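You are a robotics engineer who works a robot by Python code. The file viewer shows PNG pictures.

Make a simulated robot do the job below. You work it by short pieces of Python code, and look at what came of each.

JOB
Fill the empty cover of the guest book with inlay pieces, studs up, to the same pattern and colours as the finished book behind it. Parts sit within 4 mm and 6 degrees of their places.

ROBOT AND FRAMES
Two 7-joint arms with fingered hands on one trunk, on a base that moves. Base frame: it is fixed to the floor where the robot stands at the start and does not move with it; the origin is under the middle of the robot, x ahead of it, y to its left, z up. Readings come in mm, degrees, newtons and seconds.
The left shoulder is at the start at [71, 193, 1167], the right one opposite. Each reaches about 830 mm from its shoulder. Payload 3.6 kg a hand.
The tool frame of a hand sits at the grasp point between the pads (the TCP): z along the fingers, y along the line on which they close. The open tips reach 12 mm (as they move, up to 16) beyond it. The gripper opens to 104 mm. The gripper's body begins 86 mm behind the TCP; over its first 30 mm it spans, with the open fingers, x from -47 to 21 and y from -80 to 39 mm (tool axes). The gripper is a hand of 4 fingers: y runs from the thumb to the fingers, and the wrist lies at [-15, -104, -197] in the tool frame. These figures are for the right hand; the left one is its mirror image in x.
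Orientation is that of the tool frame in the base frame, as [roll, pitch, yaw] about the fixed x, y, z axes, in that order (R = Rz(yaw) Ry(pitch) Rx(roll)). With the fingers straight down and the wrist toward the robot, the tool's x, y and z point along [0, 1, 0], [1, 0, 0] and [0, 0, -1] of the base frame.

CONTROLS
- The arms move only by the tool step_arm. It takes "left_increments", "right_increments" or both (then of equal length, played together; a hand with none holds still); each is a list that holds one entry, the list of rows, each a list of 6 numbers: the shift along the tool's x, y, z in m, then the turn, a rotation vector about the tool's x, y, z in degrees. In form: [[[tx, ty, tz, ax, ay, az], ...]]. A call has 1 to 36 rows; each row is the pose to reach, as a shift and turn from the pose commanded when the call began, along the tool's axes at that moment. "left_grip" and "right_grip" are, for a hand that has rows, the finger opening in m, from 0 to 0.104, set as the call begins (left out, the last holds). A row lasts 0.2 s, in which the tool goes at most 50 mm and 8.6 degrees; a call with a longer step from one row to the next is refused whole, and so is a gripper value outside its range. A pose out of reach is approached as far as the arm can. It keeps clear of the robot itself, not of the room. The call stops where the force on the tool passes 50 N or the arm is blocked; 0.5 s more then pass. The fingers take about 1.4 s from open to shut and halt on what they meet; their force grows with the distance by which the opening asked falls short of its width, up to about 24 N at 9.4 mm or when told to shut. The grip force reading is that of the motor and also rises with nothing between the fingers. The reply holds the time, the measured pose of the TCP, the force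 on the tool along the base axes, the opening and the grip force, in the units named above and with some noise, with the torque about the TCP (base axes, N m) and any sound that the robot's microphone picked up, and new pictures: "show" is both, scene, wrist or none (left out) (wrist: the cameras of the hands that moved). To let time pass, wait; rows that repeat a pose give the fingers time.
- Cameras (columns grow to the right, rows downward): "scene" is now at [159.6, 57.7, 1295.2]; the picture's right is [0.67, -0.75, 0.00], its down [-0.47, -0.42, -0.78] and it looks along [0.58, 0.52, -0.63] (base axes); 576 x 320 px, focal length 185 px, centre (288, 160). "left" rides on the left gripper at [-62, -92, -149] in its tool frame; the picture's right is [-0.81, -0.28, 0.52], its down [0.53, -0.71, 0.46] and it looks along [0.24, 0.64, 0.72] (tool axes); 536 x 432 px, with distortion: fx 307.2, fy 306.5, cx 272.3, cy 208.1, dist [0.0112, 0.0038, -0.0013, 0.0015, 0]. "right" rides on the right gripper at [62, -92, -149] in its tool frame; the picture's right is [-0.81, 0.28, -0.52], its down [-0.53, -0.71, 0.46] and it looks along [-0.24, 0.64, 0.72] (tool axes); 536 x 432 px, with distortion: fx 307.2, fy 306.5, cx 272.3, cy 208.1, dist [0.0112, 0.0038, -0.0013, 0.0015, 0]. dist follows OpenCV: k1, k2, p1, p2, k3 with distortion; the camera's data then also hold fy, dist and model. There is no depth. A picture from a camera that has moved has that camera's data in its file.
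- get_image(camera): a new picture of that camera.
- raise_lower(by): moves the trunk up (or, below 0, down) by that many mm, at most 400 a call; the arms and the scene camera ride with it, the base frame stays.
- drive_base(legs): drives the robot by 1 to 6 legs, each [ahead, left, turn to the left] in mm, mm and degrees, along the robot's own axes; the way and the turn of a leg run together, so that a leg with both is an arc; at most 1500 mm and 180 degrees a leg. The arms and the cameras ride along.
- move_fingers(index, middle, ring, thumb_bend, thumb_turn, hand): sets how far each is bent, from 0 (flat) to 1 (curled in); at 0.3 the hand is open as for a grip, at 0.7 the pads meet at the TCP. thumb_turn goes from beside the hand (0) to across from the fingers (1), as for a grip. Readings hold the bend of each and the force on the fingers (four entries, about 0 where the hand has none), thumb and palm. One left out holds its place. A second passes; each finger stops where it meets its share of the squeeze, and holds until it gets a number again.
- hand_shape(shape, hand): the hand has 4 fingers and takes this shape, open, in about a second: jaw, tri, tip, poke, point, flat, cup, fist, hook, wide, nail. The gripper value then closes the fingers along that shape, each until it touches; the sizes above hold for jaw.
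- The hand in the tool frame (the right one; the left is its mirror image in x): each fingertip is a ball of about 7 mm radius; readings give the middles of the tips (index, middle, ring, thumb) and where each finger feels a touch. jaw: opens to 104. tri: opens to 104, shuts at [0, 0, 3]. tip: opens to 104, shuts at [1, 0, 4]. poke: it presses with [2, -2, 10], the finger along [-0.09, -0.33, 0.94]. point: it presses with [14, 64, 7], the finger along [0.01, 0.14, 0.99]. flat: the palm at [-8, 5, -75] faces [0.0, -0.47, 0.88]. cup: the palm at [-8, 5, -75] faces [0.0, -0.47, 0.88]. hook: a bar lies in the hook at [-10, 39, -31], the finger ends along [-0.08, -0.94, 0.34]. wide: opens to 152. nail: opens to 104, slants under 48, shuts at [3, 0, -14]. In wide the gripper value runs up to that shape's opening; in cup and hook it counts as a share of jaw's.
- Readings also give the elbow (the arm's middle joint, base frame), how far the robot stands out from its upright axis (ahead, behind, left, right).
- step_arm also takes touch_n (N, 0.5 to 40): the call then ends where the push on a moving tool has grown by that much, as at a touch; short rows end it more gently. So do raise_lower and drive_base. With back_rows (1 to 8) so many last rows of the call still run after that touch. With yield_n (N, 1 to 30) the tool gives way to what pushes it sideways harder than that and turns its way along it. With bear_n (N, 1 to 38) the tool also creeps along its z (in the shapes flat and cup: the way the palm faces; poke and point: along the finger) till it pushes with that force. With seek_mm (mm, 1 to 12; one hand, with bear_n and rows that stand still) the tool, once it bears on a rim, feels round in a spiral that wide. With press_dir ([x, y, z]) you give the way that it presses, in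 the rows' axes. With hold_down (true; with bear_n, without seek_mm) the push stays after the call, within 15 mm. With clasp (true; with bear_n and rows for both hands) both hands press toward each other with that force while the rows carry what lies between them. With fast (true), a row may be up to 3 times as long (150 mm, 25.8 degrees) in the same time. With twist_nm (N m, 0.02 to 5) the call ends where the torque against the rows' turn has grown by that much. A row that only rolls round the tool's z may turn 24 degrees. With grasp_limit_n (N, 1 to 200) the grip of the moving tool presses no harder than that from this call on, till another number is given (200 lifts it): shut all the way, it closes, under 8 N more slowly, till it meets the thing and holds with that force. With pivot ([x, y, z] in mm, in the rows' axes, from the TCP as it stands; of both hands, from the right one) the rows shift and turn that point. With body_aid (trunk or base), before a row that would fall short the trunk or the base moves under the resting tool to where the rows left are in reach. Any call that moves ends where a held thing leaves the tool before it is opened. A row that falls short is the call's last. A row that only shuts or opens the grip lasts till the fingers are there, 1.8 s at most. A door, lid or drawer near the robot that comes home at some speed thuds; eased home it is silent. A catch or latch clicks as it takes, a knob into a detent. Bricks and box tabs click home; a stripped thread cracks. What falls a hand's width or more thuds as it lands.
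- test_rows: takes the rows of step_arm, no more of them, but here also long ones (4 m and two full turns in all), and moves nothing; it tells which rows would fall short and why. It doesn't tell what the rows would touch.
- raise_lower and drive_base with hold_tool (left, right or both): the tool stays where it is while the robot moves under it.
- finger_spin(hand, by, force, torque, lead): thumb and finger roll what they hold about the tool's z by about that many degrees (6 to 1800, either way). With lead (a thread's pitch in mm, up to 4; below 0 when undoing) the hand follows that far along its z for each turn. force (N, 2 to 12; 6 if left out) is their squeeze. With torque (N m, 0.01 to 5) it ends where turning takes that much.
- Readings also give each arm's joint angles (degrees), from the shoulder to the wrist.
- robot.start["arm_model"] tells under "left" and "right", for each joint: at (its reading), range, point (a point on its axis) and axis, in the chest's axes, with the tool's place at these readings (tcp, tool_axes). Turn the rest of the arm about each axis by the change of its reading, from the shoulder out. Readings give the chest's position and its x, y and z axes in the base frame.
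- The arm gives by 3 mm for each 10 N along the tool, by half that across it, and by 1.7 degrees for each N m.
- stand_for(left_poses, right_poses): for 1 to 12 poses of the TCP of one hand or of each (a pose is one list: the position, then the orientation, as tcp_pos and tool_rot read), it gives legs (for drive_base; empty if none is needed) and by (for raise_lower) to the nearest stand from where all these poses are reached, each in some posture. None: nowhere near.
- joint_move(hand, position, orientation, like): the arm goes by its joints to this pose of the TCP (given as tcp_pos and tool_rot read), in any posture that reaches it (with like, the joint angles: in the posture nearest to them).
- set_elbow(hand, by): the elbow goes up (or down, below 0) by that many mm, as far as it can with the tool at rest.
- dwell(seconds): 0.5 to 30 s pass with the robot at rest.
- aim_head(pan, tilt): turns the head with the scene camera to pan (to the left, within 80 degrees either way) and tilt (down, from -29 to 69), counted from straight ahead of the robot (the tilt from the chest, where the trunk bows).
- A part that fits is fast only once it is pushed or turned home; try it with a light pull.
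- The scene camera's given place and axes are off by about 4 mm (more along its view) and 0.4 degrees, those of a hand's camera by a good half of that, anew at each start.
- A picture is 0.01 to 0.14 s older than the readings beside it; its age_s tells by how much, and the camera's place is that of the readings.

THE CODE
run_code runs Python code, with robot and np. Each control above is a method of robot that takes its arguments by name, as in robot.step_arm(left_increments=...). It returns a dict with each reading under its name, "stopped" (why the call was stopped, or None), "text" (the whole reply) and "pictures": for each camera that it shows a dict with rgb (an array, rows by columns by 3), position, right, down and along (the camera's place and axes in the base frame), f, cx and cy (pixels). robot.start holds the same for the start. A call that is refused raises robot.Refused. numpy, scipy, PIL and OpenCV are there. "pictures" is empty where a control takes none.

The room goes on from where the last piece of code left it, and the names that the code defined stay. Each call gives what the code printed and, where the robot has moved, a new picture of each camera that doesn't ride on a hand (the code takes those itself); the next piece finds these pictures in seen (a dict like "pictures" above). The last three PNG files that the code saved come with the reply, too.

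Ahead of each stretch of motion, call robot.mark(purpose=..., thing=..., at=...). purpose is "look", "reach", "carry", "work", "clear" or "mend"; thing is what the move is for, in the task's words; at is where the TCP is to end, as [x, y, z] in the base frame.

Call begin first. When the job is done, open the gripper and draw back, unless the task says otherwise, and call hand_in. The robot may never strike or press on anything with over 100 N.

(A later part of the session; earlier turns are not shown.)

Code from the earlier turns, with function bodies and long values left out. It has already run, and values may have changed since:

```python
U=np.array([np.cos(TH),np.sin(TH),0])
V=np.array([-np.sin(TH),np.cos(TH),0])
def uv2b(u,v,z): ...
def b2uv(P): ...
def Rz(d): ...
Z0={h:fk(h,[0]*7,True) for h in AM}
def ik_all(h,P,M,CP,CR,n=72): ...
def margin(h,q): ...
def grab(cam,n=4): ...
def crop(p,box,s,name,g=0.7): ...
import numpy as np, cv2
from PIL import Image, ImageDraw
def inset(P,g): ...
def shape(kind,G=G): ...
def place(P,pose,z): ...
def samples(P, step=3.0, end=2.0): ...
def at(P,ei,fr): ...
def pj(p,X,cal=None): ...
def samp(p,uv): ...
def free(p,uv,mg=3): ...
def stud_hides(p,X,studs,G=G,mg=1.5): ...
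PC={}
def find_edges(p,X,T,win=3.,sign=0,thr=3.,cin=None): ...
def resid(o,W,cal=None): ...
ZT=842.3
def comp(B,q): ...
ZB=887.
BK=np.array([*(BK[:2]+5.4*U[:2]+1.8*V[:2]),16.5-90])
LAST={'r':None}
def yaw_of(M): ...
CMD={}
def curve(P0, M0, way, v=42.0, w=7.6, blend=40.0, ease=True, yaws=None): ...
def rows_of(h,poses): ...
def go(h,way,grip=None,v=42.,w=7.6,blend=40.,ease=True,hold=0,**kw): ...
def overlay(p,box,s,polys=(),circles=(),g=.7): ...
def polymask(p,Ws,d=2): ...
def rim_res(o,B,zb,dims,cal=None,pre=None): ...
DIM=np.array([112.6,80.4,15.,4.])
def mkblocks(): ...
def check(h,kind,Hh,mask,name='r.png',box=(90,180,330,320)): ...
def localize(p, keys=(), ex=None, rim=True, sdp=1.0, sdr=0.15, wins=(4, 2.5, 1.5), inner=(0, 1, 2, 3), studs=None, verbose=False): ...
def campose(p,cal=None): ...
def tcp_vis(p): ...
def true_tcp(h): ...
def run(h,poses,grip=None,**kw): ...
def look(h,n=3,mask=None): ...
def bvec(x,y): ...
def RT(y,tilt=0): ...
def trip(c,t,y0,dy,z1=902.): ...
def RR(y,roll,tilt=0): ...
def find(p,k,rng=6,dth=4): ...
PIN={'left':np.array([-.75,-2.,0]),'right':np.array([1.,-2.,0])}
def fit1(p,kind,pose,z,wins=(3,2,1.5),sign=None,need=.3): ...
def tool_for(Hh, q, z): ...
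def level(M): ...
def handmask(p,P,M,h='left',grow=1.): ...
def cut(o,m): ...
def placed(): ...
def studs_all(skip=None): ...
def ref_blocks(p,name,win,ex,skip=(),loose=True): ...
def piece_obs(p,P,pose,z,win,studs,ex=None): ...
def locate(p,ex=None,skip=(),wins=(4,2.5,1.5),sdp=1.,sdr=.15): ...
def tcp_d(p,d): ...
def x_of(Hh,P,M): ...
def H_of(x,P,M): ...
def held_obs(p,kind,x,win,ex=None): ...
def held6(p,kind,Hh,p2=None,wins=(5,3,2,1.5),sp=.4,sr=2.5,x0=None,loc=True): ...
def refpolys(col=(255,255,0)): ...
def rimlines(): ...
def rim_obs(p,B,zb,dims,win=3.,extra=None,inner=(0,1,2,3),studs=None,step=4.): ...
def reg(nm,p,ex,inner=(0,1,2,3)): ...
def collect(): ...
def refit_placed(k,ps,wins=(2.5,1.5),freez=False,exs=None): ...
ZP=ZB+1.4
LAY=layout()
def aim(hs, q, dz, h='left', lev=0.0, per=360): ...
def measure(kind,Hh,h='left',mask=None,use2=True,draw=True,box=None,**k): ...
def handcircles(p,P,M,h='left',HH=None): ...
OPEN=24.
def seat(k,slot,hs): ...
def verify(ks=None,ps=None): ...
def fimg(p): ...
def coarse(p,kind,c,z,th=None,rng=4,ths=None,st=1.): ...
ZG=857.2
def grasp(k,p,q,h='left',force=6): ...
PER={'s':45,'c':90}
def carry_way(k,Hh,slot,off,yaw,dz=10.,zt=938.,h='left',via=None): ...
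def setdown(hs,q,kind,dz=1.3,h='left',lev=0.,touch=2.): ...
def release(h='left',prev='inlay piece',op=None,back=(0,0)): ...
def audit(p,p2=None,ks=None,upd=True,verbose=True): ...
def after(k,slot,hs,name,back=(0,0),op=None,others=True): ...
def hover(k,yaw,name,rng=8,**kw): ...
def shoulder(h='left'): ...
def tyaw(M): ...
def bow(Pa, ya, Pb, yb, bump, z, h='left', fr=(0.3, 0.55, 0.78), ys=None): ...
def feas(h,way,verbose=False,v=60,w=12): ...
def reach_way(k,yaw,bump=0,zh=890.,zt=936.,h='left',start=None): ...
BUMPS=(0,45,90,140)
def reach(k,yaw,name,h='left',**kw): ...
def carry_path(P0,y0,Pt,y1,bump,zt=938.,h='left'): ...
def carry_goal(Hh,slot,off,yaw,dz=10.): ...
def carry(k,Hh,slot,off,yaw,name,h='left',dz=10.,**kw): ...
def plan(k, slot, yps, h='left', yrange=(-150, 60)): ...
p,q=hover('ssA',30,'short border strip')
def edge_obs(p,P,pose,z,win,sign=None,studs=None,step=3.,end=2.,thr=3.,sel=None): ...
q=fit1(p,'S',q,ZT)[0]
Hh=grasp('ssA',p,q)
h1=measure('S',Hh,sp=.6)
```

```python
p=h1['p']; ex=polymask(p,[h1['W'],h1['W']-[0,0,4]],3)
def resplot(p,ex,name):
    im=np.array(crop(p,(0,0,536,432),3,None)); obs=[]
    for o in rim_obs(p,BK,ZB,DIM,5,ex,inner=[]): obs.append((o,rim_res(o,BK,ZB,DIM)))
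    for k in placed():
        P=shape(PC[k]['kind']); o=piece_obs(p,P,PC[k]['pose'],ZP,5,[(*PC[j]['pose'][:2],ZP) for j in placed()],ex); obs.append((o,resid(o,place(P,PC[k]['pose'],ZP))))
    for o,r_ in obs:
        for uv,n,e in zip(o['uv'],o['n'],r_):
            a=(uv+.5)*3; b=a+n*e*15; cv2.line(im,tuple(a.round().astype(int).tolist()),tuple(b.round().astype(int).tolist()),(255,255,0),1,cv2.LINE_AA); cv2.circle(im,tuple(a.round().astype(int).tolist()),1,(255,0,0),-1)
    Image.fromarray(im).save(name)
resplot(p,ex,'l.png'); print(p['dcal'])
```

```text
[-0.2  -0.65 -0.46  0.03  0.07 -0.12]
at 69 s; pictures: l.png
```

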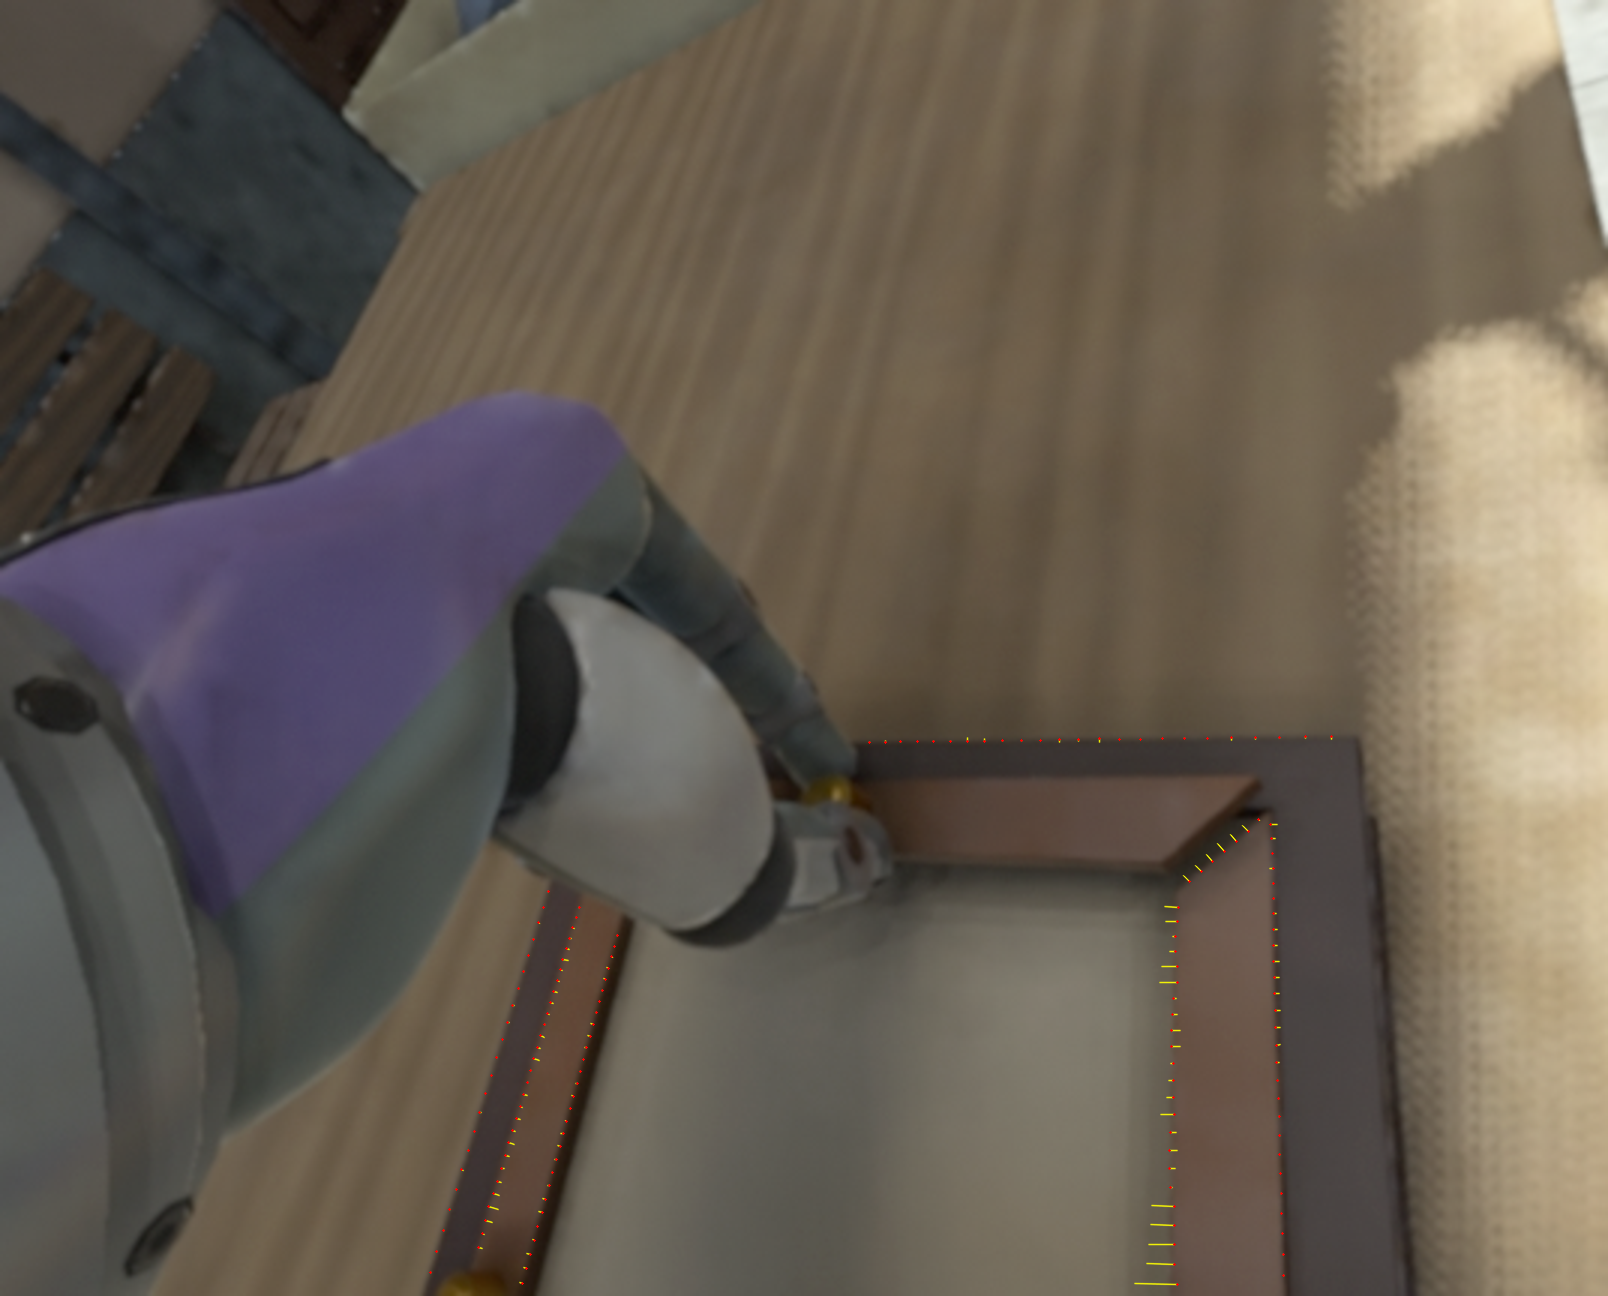

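```python
def dens(P,n=12):
    P=np.array(P,float)
    if len(P)>10: return P
    Q=np.roll(P,-1,0); f=np.linspace(0,1,n,endpoint=False)[None,:,None]; return (P[:,None]*(1-f)+Q[:,None]*f).reshape(-1,3)
_ov=overlay
def overlay(p,box,s,polys=(),circles=(),g=.7): return _ov(p,box,s,[(dens(P),c) for P,c in polys],circles,g)
def polymask(p,Ws,d=2):
    m=np.zeros(p['rgb'].shape[:2],'u1')
    for W in Ws: cv2.fillPoly(m,[np.round(pj(p,dens(W))).astype(np.int32)],1)
    return cv2.dilate(m,np.ones((2*d+1,2*d+1),'u1'))>0
P,M=aim(h1,(104.0,0,90),7.,lev=.8)
go('left',[(P,M)],v=2,w=1.5,hold=1)
h2=measure('S',h1['H'],sp=.4,sr=1.5)
```

```text
left t 69.9  pos [618.94  82.5  907.84] yaw -42.4 err [ 0.76 -0.04  1.2 ] [ 0.08 -0.14  0.35] rd [-0.04 -0.5  -0.34] F [-0.1, -0.1, -0.3] open 6.9 grip 6.3
   q [104.8, 11.5, -112.2, 110.9, 35.8, -51.5, 72.7] elbow [538.2, 439.4, 1203.3] ff [6.0, 6.0] tips [[-1.5, 11.1, 4.5], [-1.2, -10.8, 3.2]]
   >> left joints allow a turn about the tool's z of: [30.0, -130.0]
held rel [104.2    0.89  90.21] dz 7.97 tilt(book xy) [0.3  0.64] sd [0.16 0.17 0.19 0.14 0.69 0.3 ] n 70 76 rms 0.20 | slip [-0.01  0.05 -0.09 -0.12  0.26  0.04] dcal [-0.07 -0.32  0.38]
at 70 s; pictures: scene, l.png, r.png
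```

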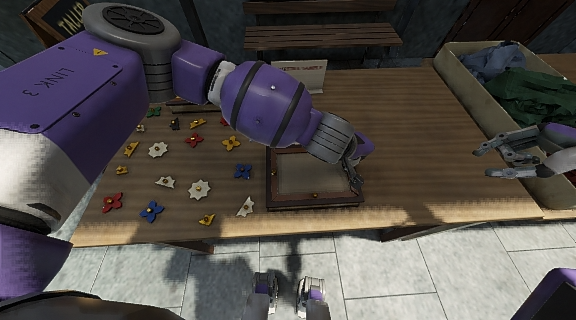

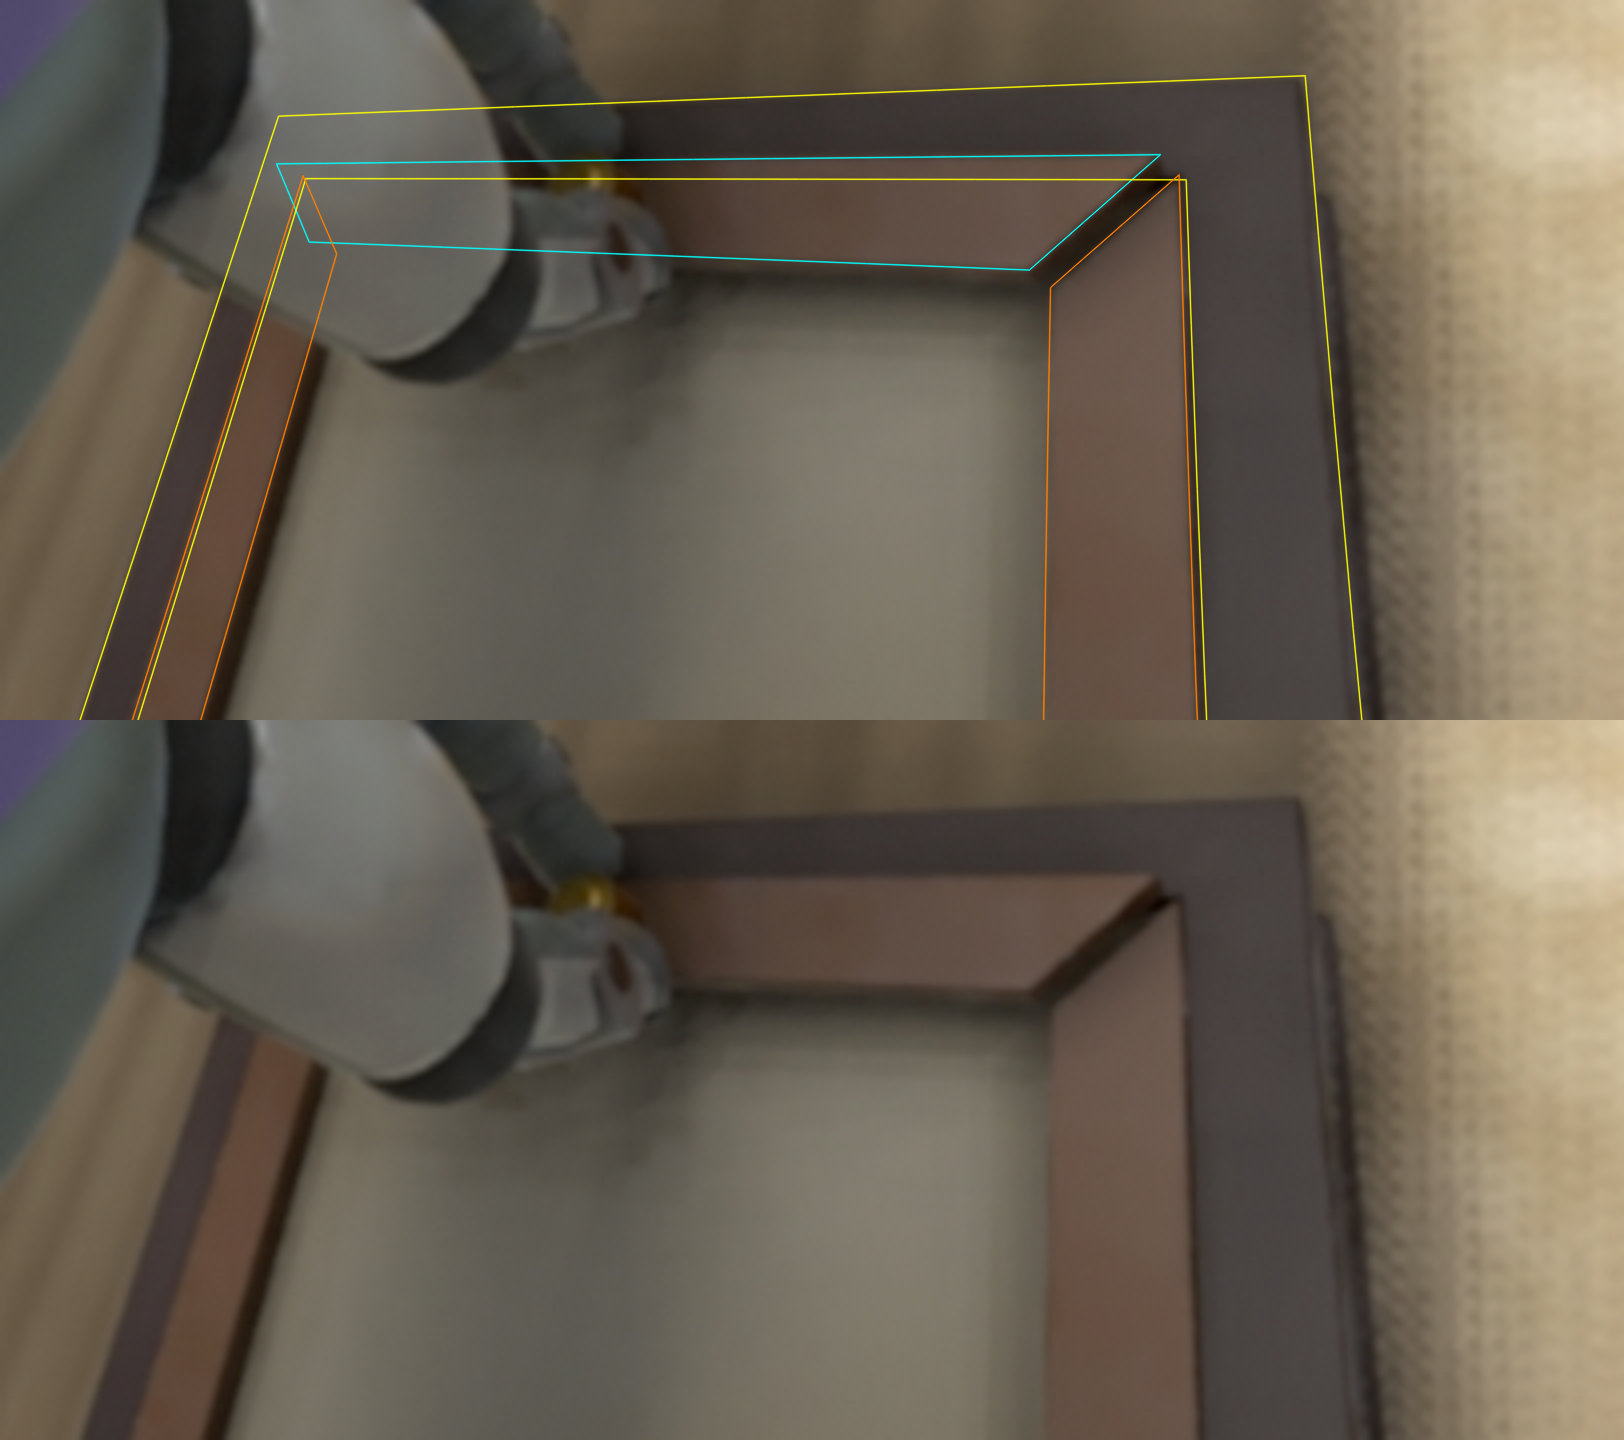

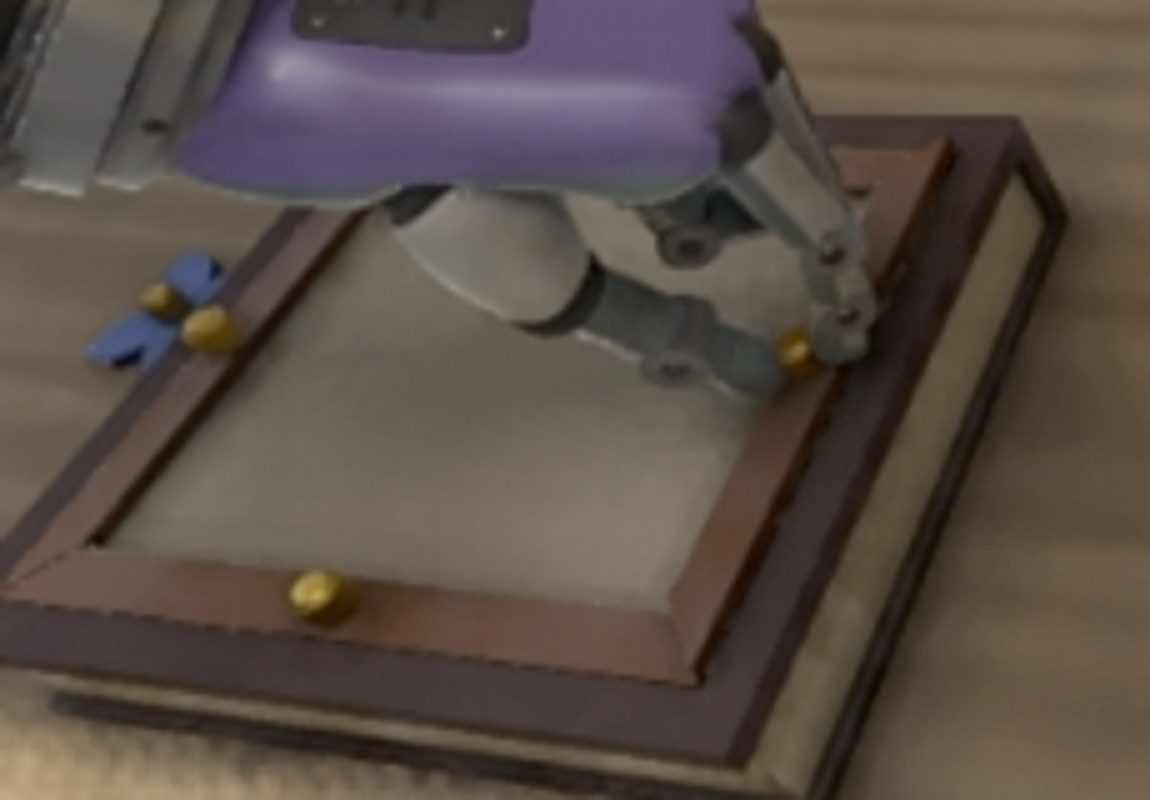

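```python
setdown(h2,(104.0,0.1,90),'S')
h3=measure('S',h2['H'],sp=.5,sr=1.5)
```

```text
left t 71.4  pos [618.05  82.81 900.52] yaw -43.0 err [0.49 0.31 0.25] [ 0.09 -0.13 -0.11] rd [ 0.05 -0.31 -0.12] F [-0.7, 0.4, 0.6] open 7.0 grip 5.8
   q [104.9, 11.4, -113.2, 110.6, 35.0, -50.5, 73.1] elbow [540.9, 439.9, 1201.0] ff [7.8, 6.1] tips [[-1.5, 11.1, 4.5], [-1.2, -10.8, 3.2]]
   >> left joints allow a turn about the tool's z of: [40.0, -130.0]
held rel [103.16   1.08  89.93] dz 1.39 tilt(book xy) [-0.06  1.09] sd [0.17 0.17 0.21 0.15 0.7  0.32] n 69 74 rms 0.20 | slip [ 0.6   0.06 -0.1   0.63 -0.14 -0.22] dcal [-0.6  -0.43  0.1 ]
at 71 s; pictures: scene, l.png, r.png
```

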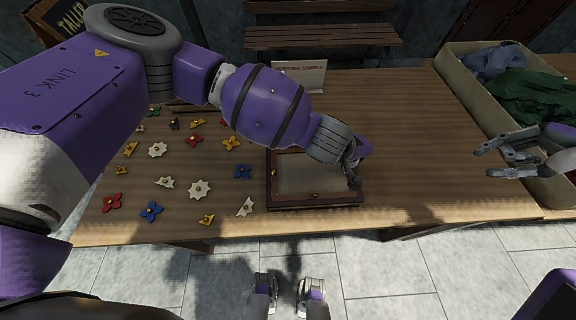

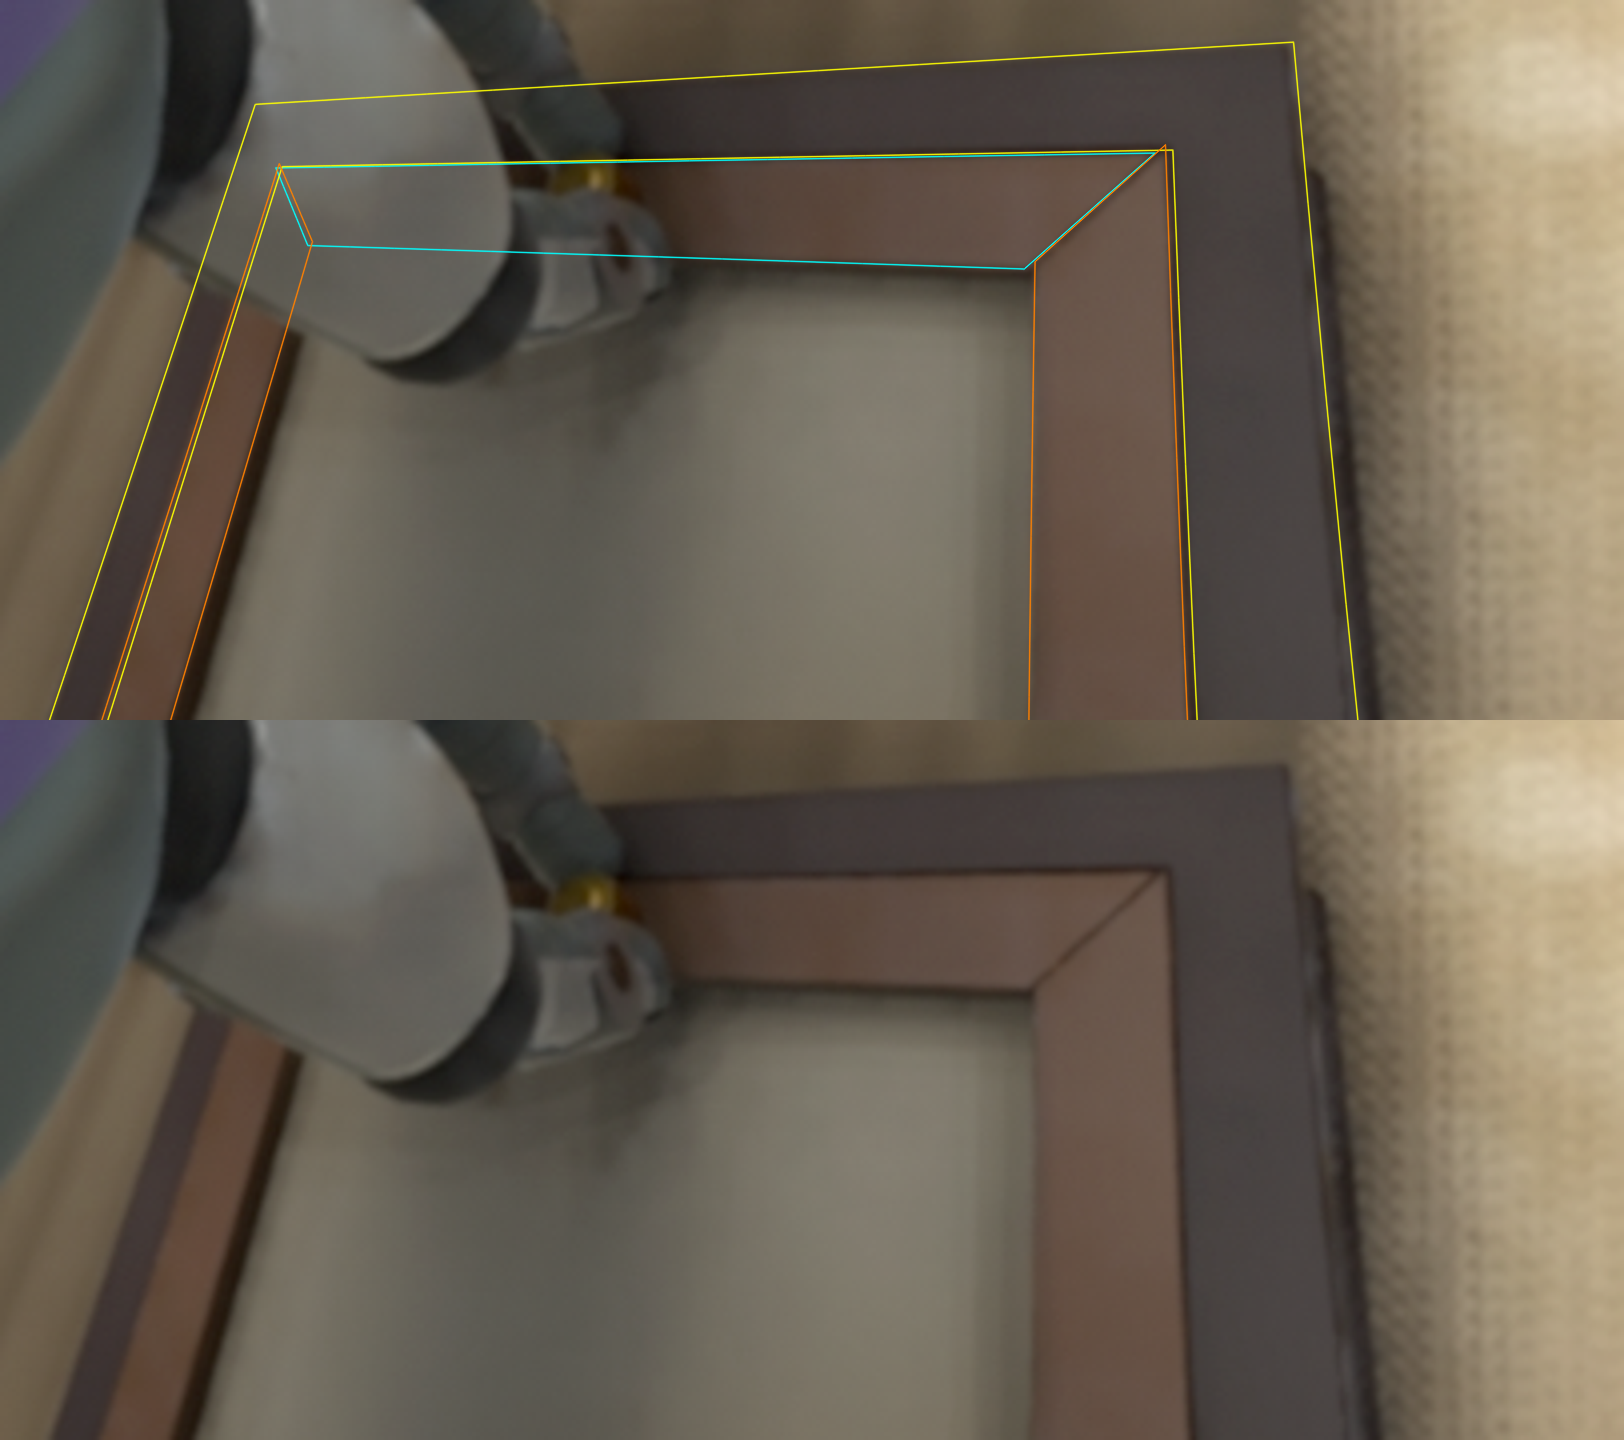

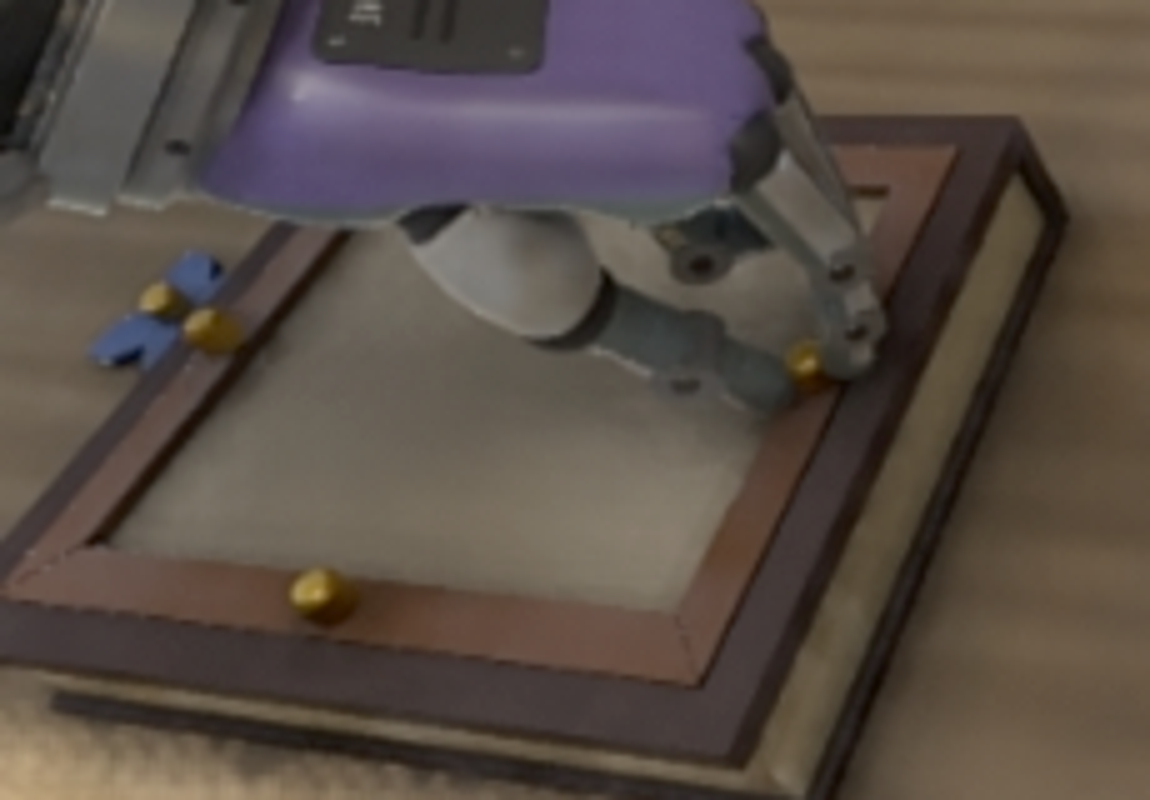

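```python
pa,pb=after('ssA','stripR',h3,'short border strip',others=False)
pb['dcal']=pb['dcal']; 
overlay(pb,(0,200,230,360),7,refpolys()).save('r.png')
cp=np.array(LAST['r']['chest position']); cr=np.array(LAST['r']['chest axes']).T; base=np.array(LAST['r']['robot x, y, heading']); print(base,b2uv(base))
def stand(du,dv,dh=0):
    o=np.r_[base[:2],0]; R=Rz(dh); return o+du*U+dv*V+R@(cp-o),R@cr
ST=[(0,0,0),(-100,40,0),(70,220,-15),(110,170,-15)]
def ym(P,c2,r2,mg=8):
    s=''
    for y in range(-150,121,15):
        q,E=ik_all('left',P,RT(y),c2,r2,36)
        ok=(margin('left',q)>mg)&(E[:,2]>950)&(q[:,5]<0) if len(q) else []
        s+=('#' if np.any(ok) else '.') if y else ('0' if np.any(ok) else 'o')
    return s
PC['dhB']=dict(kind='h',pose=np.array([*uv2b(1020,540,0)[:2],0.]),ok=False)
for k,d in PC.items():
    if 'slot' in d or k in('rh','yc'): continue
    P=np.array([*d['pose'][:2],858.]); print('%4s %s %5.0f'%(k,np.round(b2uv(P)),(d['pose'][2]-BK[2]+180)%360-180),*[ym(P,*stand(*s)) for s in ST])
for n,(k,q_,c) in LAY.items():
    if k in 'LS': continue
    t=comp(BK,q_); P=np.array([*t[:2],910.]); print('%4s %s %s %4.0f'%(n,c,np.round(b2uv(P)),q_[2]),*[ym(P,*stand(*s)) for s in ST])
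```

```text
left t 73.6  pos [617.54  82.53 921.67] yaw -43.0 err [-0.15 -0.05  0.34] [ 0.11 -0.07 -0.1 ] rd [ 0.86 -1.03  0.53] F [0.1, -0.3, 0.0] open 24.0 grip 0.0
   q [107.3, 11.9, -111.6, 112.5, 38.1, -51.7, 72.3] elbow [541.0, 441.4, 1217.4] ff [0.1, 0.1] tips [[-0.2, 19.9, 4.3], [0.3, -20.0, 3.2]]
   >> left joints allow a turn about the tool's z of: [30.0, -130.0]
   stripR err [-0.8   0.87  0.16] sd [0.15 0.07 0.09] dz -0.2 [64, 89] moved [-0.32  0.34  0.23]
[220.6 162.7   8.4] [256.9   95.59]
 wqB [1013.  598.]    74 ..........o........ ..........o........ ......####0######.. ......####0#######.
 gcA [916. 566.]   143 ..........0####.... ..........o........ ..########0######## ##########0########
 wqA [834. 587.]  -158 ........##0#######. ..........o####.... ##########0######## ##########0########
 dhA [850. 469.]   103 ......####0######## .........#0####.... ##########0######.. ##########0######..
 yhB [851. 392.]    31 .....#####0######## ........##0####.... ##########0#####... ##########0#####...
 gcB [828. 108.]    75 ..########0######.. ......####0##...... .#########0####.... ##########0#####...
 yhA [748. 587.]    79 ......####0######## .......###0#######. ##########0#######. ##########0#..#####
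 wsB [740. 496.]    78 ##########0######## .....#####0######## #########.o..##...# #########.o......##
 rcB [776. 388.]    94 ##########0######## .....#####0#######. ##########0###....# #########.o.##...##
 yqB [669. 584.]     8 ##########0######## .....#####0######## #########.o.....### ##########o.......#
 bcB [650. 213.]   126 ##########0###....# ##########0######.. ##########0#...#### #####.....0########
 whB [623. 436.]   -18 ##########0######.. ##########0#######. ####......o.....### ####......o........
 wsA [594. 334.]    93 #########.o.......# ##########0#####... ###.......o..###### #.........o.....###
 rcA [567. 568.]   154 ##########0######## ##########0######## ######....o........ ########..o........
 bcA [537. 451.]   103 ##########0......## ##########0######.. ..........o........ ..........o........
 yqA [507. 296.]    70 #####.....o......## ########..o..#...## #.........o.####### ..........o...#####
 whA [534. 194.]  -122 #####.....o...##### ##########0###...## ####....##0#.###### ##........0########
 dhB [1020.  540.]    73 ..........o........ ..........o........ ......####0######.. .....#####0#######.
 qNL y [563.  95.]    0 #####.....o.#..#### ##########0###....# ##########0.......# #####..###o.....###
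 qNR w [565. -73.]   90 ##########0#....... ##########0#....... .######...o........ ########..o........
 qFR y [669. -72.]  180 ##########0###..... ...#######0#....... ..#######.o........ ##########o........
 qFL w [667.  96.]  270 ##########0###....# ##########0######.. ##########0##....## ##########0#....###
 hNL w [563.  43.]    0 ######....0#....### ##########0####...# ##########o........ #########.o........
 hNR y [564. -21.]    0 ##########0##....## ##########0###..... #########.o........ #########.o........
 hFL y [667.  44.]  180 ##########0###....# ##########0#####... ##########0#....... ##########0##.....#
 hFR w [668. -20.]  180 ##########0####.... ..########0###..... ##########o........ ##########0........
  hL d [615.  96.]  -90 #######...0##....## ##########0####.... ##########0#......# ##########0....####
  hR d [617. -72.]   90 ##########0##...... .#########0#....... .#######..o........ #########.o........
  sL w [615.  44.]    0 ##########0##....## ##########0#####... ##########0........ ##########0.......#
  sR w [616. -20.]    0 ##########0###...## ##########0###..... ##########o........ ##########o........
 cNL u [583.  75.]    0 ######....o#....### ##########0####.... ##########0........ ##########0......##
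 cNM g [584.  11.]    0 ##########0##...### ##########0####.... ##########o........ ##########o........
 cNR r [585. -53.]    0 ##########0##...... ##########0##...... ########..o........ #########.o........
 cFL r [647.  76.]    0 ##########0###...## ##########0######.. ##########0##...... ##########0#....###
 cFM g [648.  12.]    0 ##########0###....# ##########0####.... ##########0........ ##########0........
 cFR u [649. -52.]    0 ##########0###..... ..########0##...... .########.o........ ##########o........
at 74 s; pictures: scene, r.png
```

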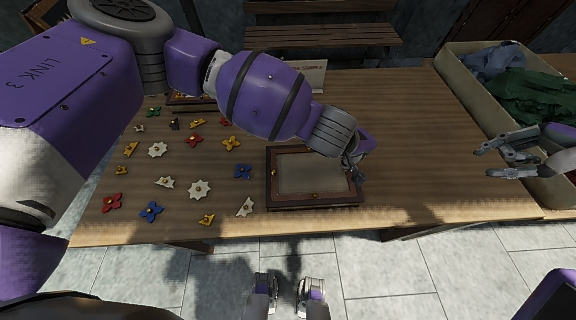

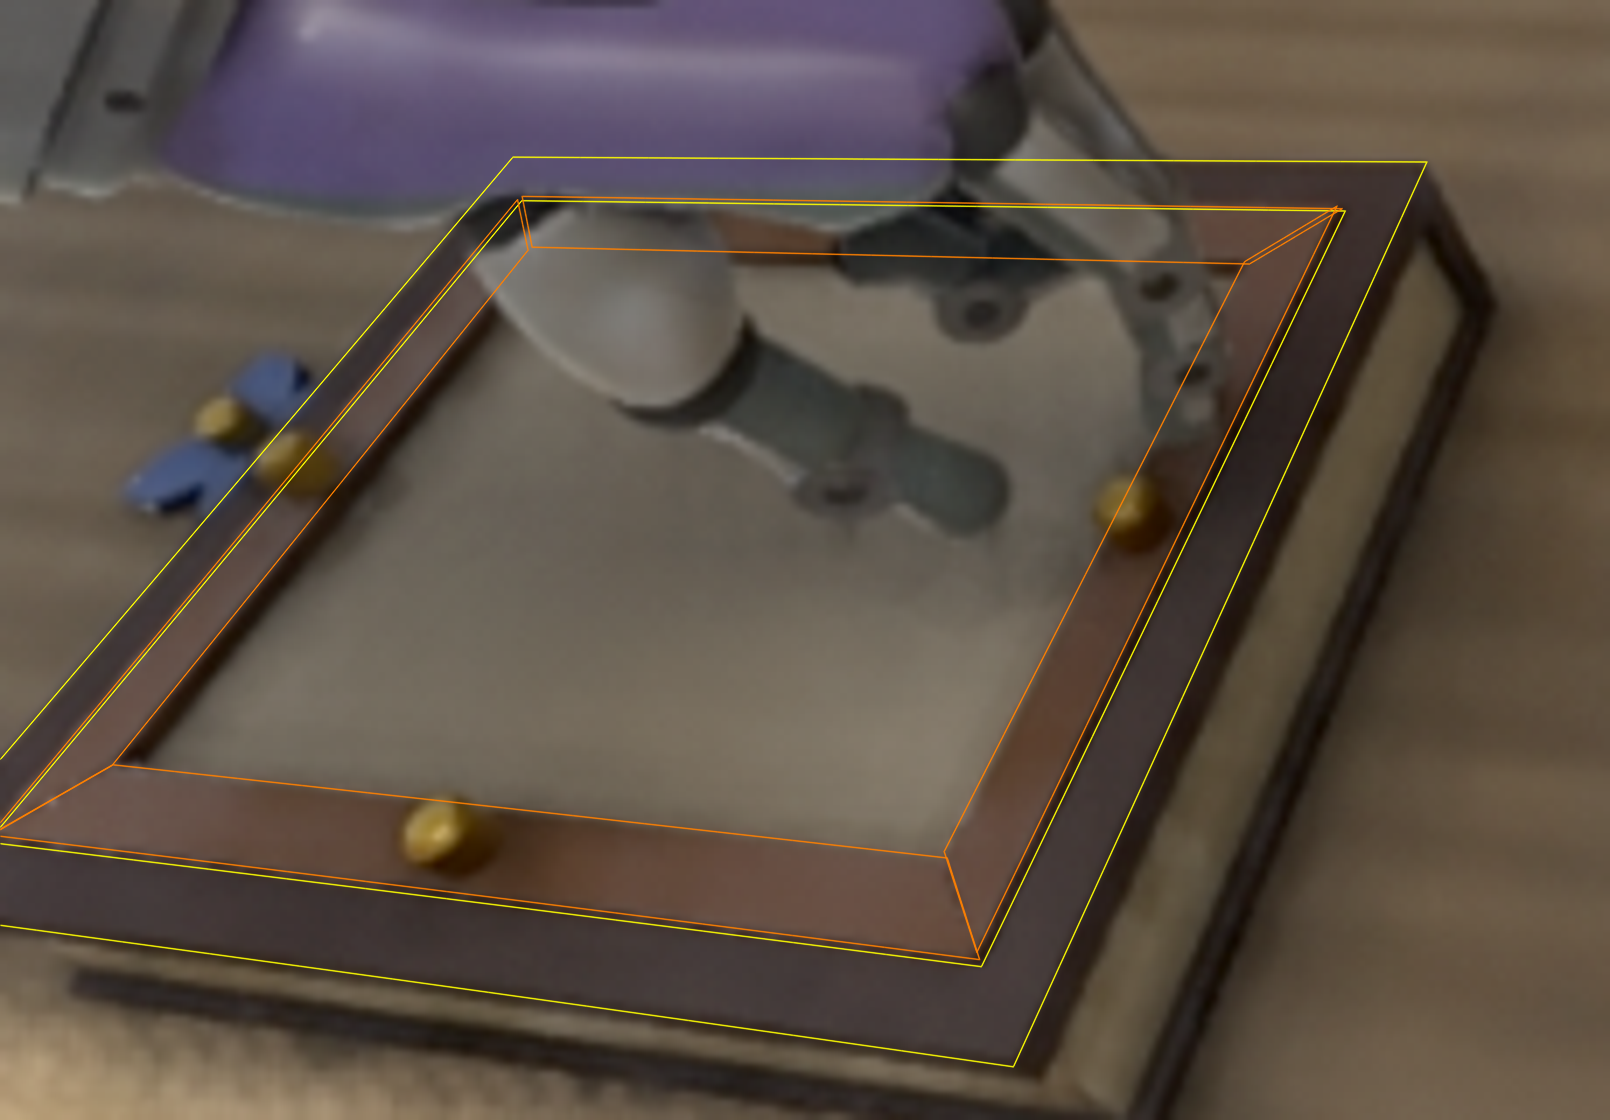

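```python
import inspect, time
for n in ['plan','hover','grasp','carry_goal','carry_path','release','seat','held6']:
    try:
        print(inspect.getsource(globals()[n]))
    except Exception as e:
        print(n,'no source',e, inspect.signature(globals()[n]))
ps=grab('scene',4)
from PIL import Image
Image.fromarray(ps['rgb']).resize((1728,960),Image.LANCZOS).save('s.png')
```

```text
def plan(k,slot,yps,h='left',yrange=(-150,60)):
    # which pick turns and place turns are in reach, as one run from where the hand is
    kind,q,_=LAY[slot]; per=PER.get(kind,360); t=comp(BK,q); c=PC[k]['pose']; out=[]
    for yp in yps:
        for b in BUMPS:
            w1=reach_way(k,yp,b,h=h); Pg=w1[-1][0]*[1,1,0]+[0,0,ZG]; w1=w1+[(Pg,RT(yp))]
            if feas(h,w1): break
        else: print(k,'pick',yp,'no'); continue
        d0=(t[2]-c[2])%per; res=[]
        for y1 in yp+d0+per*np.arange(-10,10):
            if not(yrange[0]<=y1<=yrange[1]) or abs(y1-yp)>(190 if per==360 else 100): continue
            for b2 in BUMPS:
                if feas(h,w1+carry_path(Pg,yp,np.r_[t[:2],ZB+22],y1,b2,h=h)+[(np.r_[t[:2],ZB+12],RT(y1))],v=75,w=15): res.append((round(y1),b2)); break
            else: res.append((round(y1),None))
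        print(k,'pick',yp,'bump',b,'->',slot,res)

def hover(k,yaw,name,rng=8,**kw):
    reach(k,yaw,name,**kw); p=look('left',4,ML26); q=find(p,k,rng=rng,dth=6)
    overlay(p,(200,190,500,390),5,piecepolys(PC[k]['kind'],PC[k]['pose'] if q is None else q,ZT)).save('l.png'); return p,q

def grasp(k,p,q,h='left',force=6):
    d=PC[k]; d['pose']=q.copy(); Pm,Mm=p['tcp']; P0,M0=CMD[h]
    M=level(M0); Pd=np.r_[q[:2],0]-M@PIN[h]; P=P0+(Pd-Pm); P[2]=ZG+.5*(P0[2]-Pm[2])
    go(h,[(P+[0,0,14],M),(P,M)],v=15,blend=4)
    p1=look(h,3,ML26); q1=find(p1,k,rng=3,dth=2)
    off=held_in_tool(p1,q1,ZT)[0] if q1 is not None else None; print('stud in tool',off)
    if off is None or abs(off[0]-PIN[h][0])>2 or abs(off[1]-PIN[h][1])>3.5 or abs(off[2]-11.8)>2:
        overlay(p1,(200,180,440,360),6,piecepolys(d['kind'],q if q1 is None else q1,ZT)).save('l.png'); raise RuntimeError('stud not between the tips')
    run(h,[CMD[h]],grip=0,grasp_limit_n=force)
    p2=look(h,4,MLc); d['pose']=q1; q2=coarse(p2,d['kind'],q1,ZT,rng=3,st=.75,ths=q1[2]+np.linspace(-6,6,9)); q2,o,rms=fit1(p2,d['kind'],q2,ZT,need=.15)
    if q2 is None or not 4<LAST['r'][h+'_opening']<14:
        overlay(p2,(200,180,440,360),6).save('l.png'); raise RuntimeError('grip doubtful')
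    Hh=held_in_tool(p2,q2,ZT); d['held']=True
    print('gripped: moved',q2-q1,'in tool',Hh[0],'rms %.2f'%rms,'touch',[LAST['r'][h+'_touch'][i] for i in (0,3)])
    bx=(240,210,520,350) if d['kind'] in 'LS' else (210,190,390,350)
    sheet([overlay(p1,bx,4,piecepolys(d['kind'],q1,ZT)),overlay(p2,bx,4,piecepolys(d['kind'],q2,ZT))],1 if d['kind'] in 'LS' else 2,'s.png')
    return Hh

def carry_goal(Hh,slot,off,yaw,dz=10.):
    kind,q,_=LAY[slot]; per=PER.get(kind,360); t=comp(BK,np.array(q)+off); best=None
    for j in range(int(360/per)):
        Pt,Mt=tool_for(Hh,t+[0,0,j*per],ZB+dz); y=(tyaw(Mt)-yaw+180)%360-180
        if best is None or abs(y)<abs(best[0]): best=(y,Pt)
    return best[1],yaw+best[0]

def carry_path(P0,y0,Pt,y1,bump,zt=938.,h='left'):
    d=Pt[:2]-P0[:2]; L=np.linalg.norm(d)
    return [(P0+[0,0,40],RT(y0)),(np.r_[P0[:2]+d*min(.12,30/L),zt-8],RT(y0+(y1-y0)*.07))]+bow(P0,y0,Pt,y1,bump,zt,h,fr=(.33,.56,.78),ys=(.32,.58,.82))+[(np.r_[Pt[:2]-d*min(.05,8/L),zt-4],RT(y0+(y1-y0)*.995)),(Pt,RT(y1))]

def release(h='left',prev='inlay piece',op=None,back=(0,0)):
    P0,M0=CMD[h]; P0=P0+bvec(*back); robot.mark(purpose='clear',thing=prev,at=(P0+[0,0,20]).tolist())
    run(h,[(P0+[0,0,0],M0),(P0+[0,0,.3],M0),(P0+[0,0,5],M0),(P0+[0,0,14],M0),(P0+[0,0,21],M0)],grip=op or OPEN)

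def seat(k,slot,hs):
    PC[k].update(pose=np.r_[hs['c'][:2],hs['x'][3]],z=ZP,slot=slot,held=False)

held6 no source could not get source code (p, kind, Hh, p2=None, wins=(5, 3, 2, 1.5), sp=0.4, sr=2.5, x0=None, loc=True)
at 74 s; pictures: s.png
```

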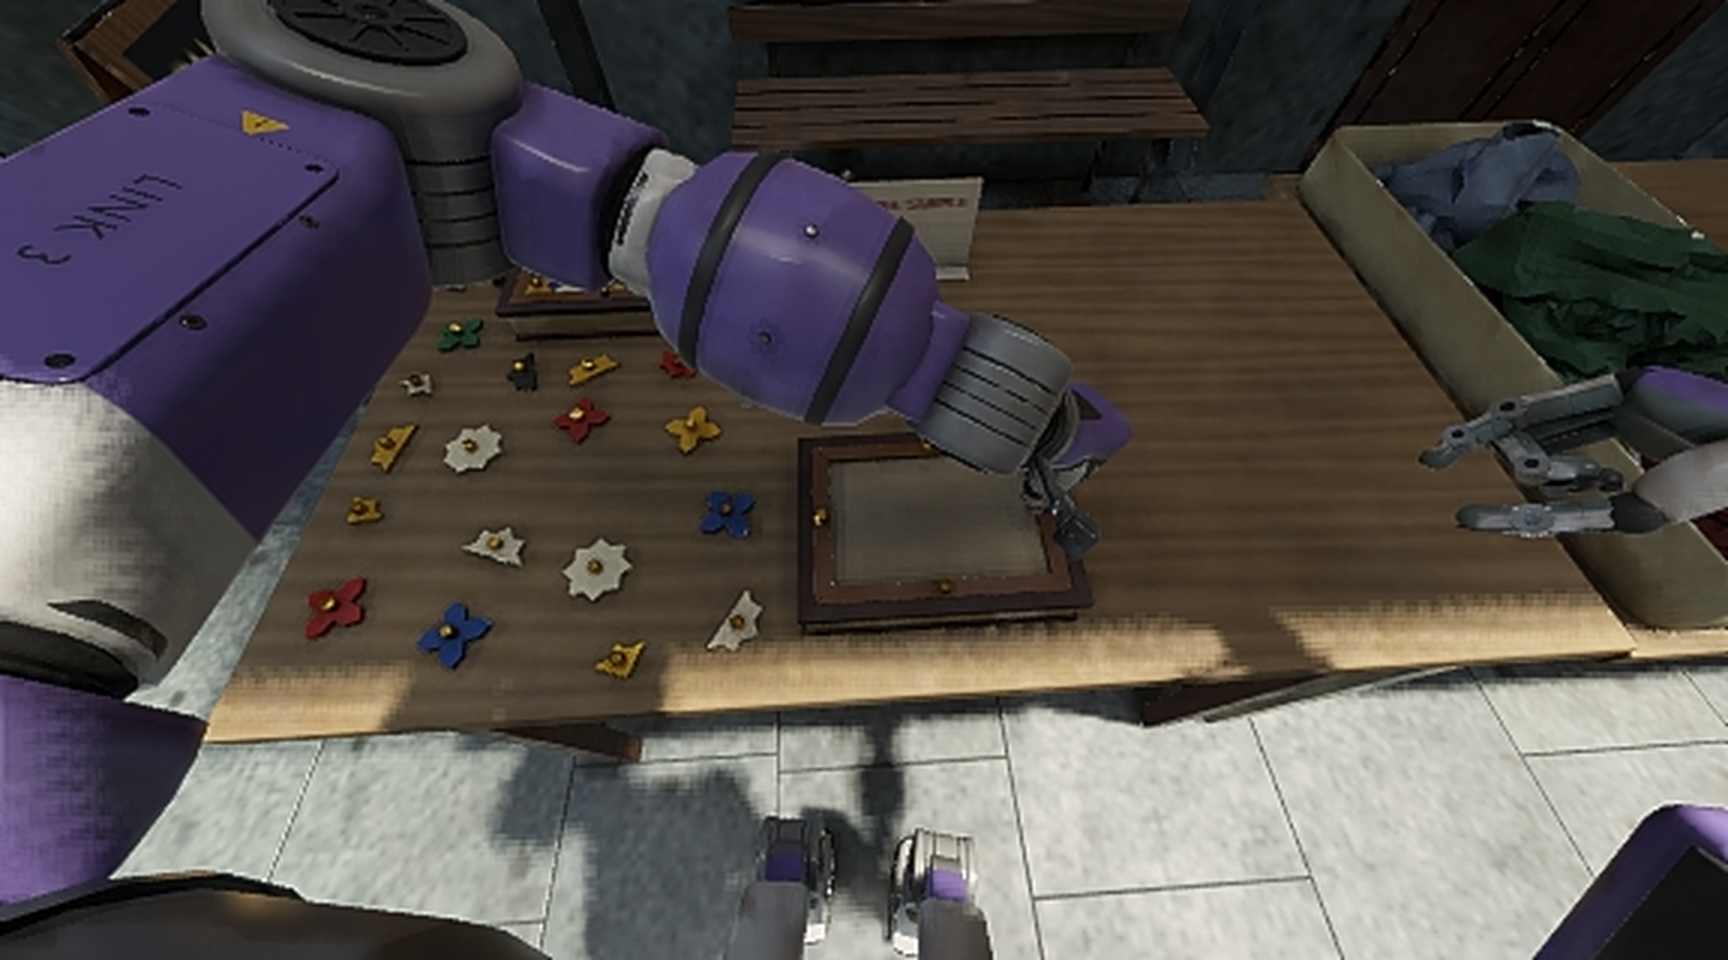

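```python
print(CMD['left'][0], tyaw(CMD['left'][1]), BUMPS, OPEN, PER, PIN)
plan('yqA','qFR',[-80,-90,-100,-110])
plan('whA','hNL',[-90,-100,-110,-120])
plan('whA','hFR',[-70,-80,-90],yrange=(-170,60))
plan('yqB','qNL',[-60,-75,-90,-100])
```

```text
[617.65  82.57 921.42] -59.63256979462575 (0, 45, 90, 140) 24.0 {'s': 45, 'c': 90} {'left': array([-0.2, -1. ,  0. ]), 'right': array([ 1., -2.,  0.])}
yqA pick -80 bump 45 -> qFR [(30, None)]
yqA pick -90 bump 45 -> qFR [(20, 90)]
yqA pick -100 bump 0 -> qFR [(10, 45)]
yqA pick -110 bump 0 -> qFR [(0, 0)]
whA pick -90 bump 0 -> hNL [(32, 140)]
whA pick -100 bump 0 -> hNL [(22, 90)]
whA pick -110 bump 0 -> hNL [(12, 45)]
whA pick -120 bump 0 -> hNL [(2, 45)]
whA pick -70 no
whA pick -80 bump 0 -> hFR [(-138, 0)]
whA pick -90 bump 0 -> hFR [(-148, 0)]
yqB pick -60 bump 0 -> qNL [(-68, 0)]
yqB pick -75 bump 0 -> qNL [(-83, 0)]
yqB pick -90 bump 0 -> qNL [(-98, 0)]
yqB pick -100 bump 0 -> qNL [(-108, 0)]
at 74 s; pictures: scene
```

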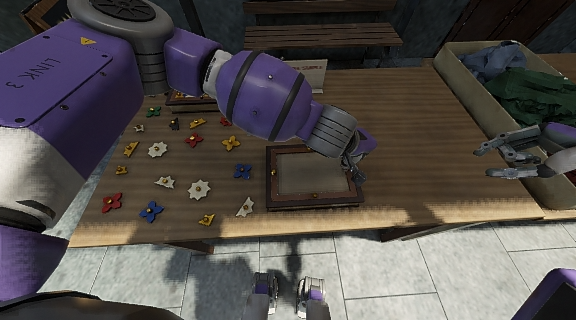

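```python
k='yqA'; p,q=hover(k,-110,'yellow quarter star')
print(true_tcp('left')[0], LAST['r']['stopped'])
```

```text
bump 0
left t 76.4  pos [405.02 422.79 888.5 ] yaw -93.1 err [-0.46 -0.18 -1.5 ] [ 0.04 -0.11  0.24] rd [-0.22 -0.89  0.7 ] F [0.1, -0.4, -0.4] open 23.4 grip 0.1
   q [121.3, 90.4, -137.8, 133.0, 103.3, -46.8, -76.1] elbow [217.7, 674.1, 1223.5] ff [0.0, 0.0] tips [[-0.2, 19.9, 4.3], [0.3, -20.0, 3.2]]
   >> left joints allow a turn about the tool's z of: [160.0, -40.0]
yqA at [406.02 424.42 356.7 ] shift [ 0.68  0.45 -0.35] rms 0.22 25
[405.02 422.79 888.5 ] None
at 76 s; pictures: scene, l.png
```

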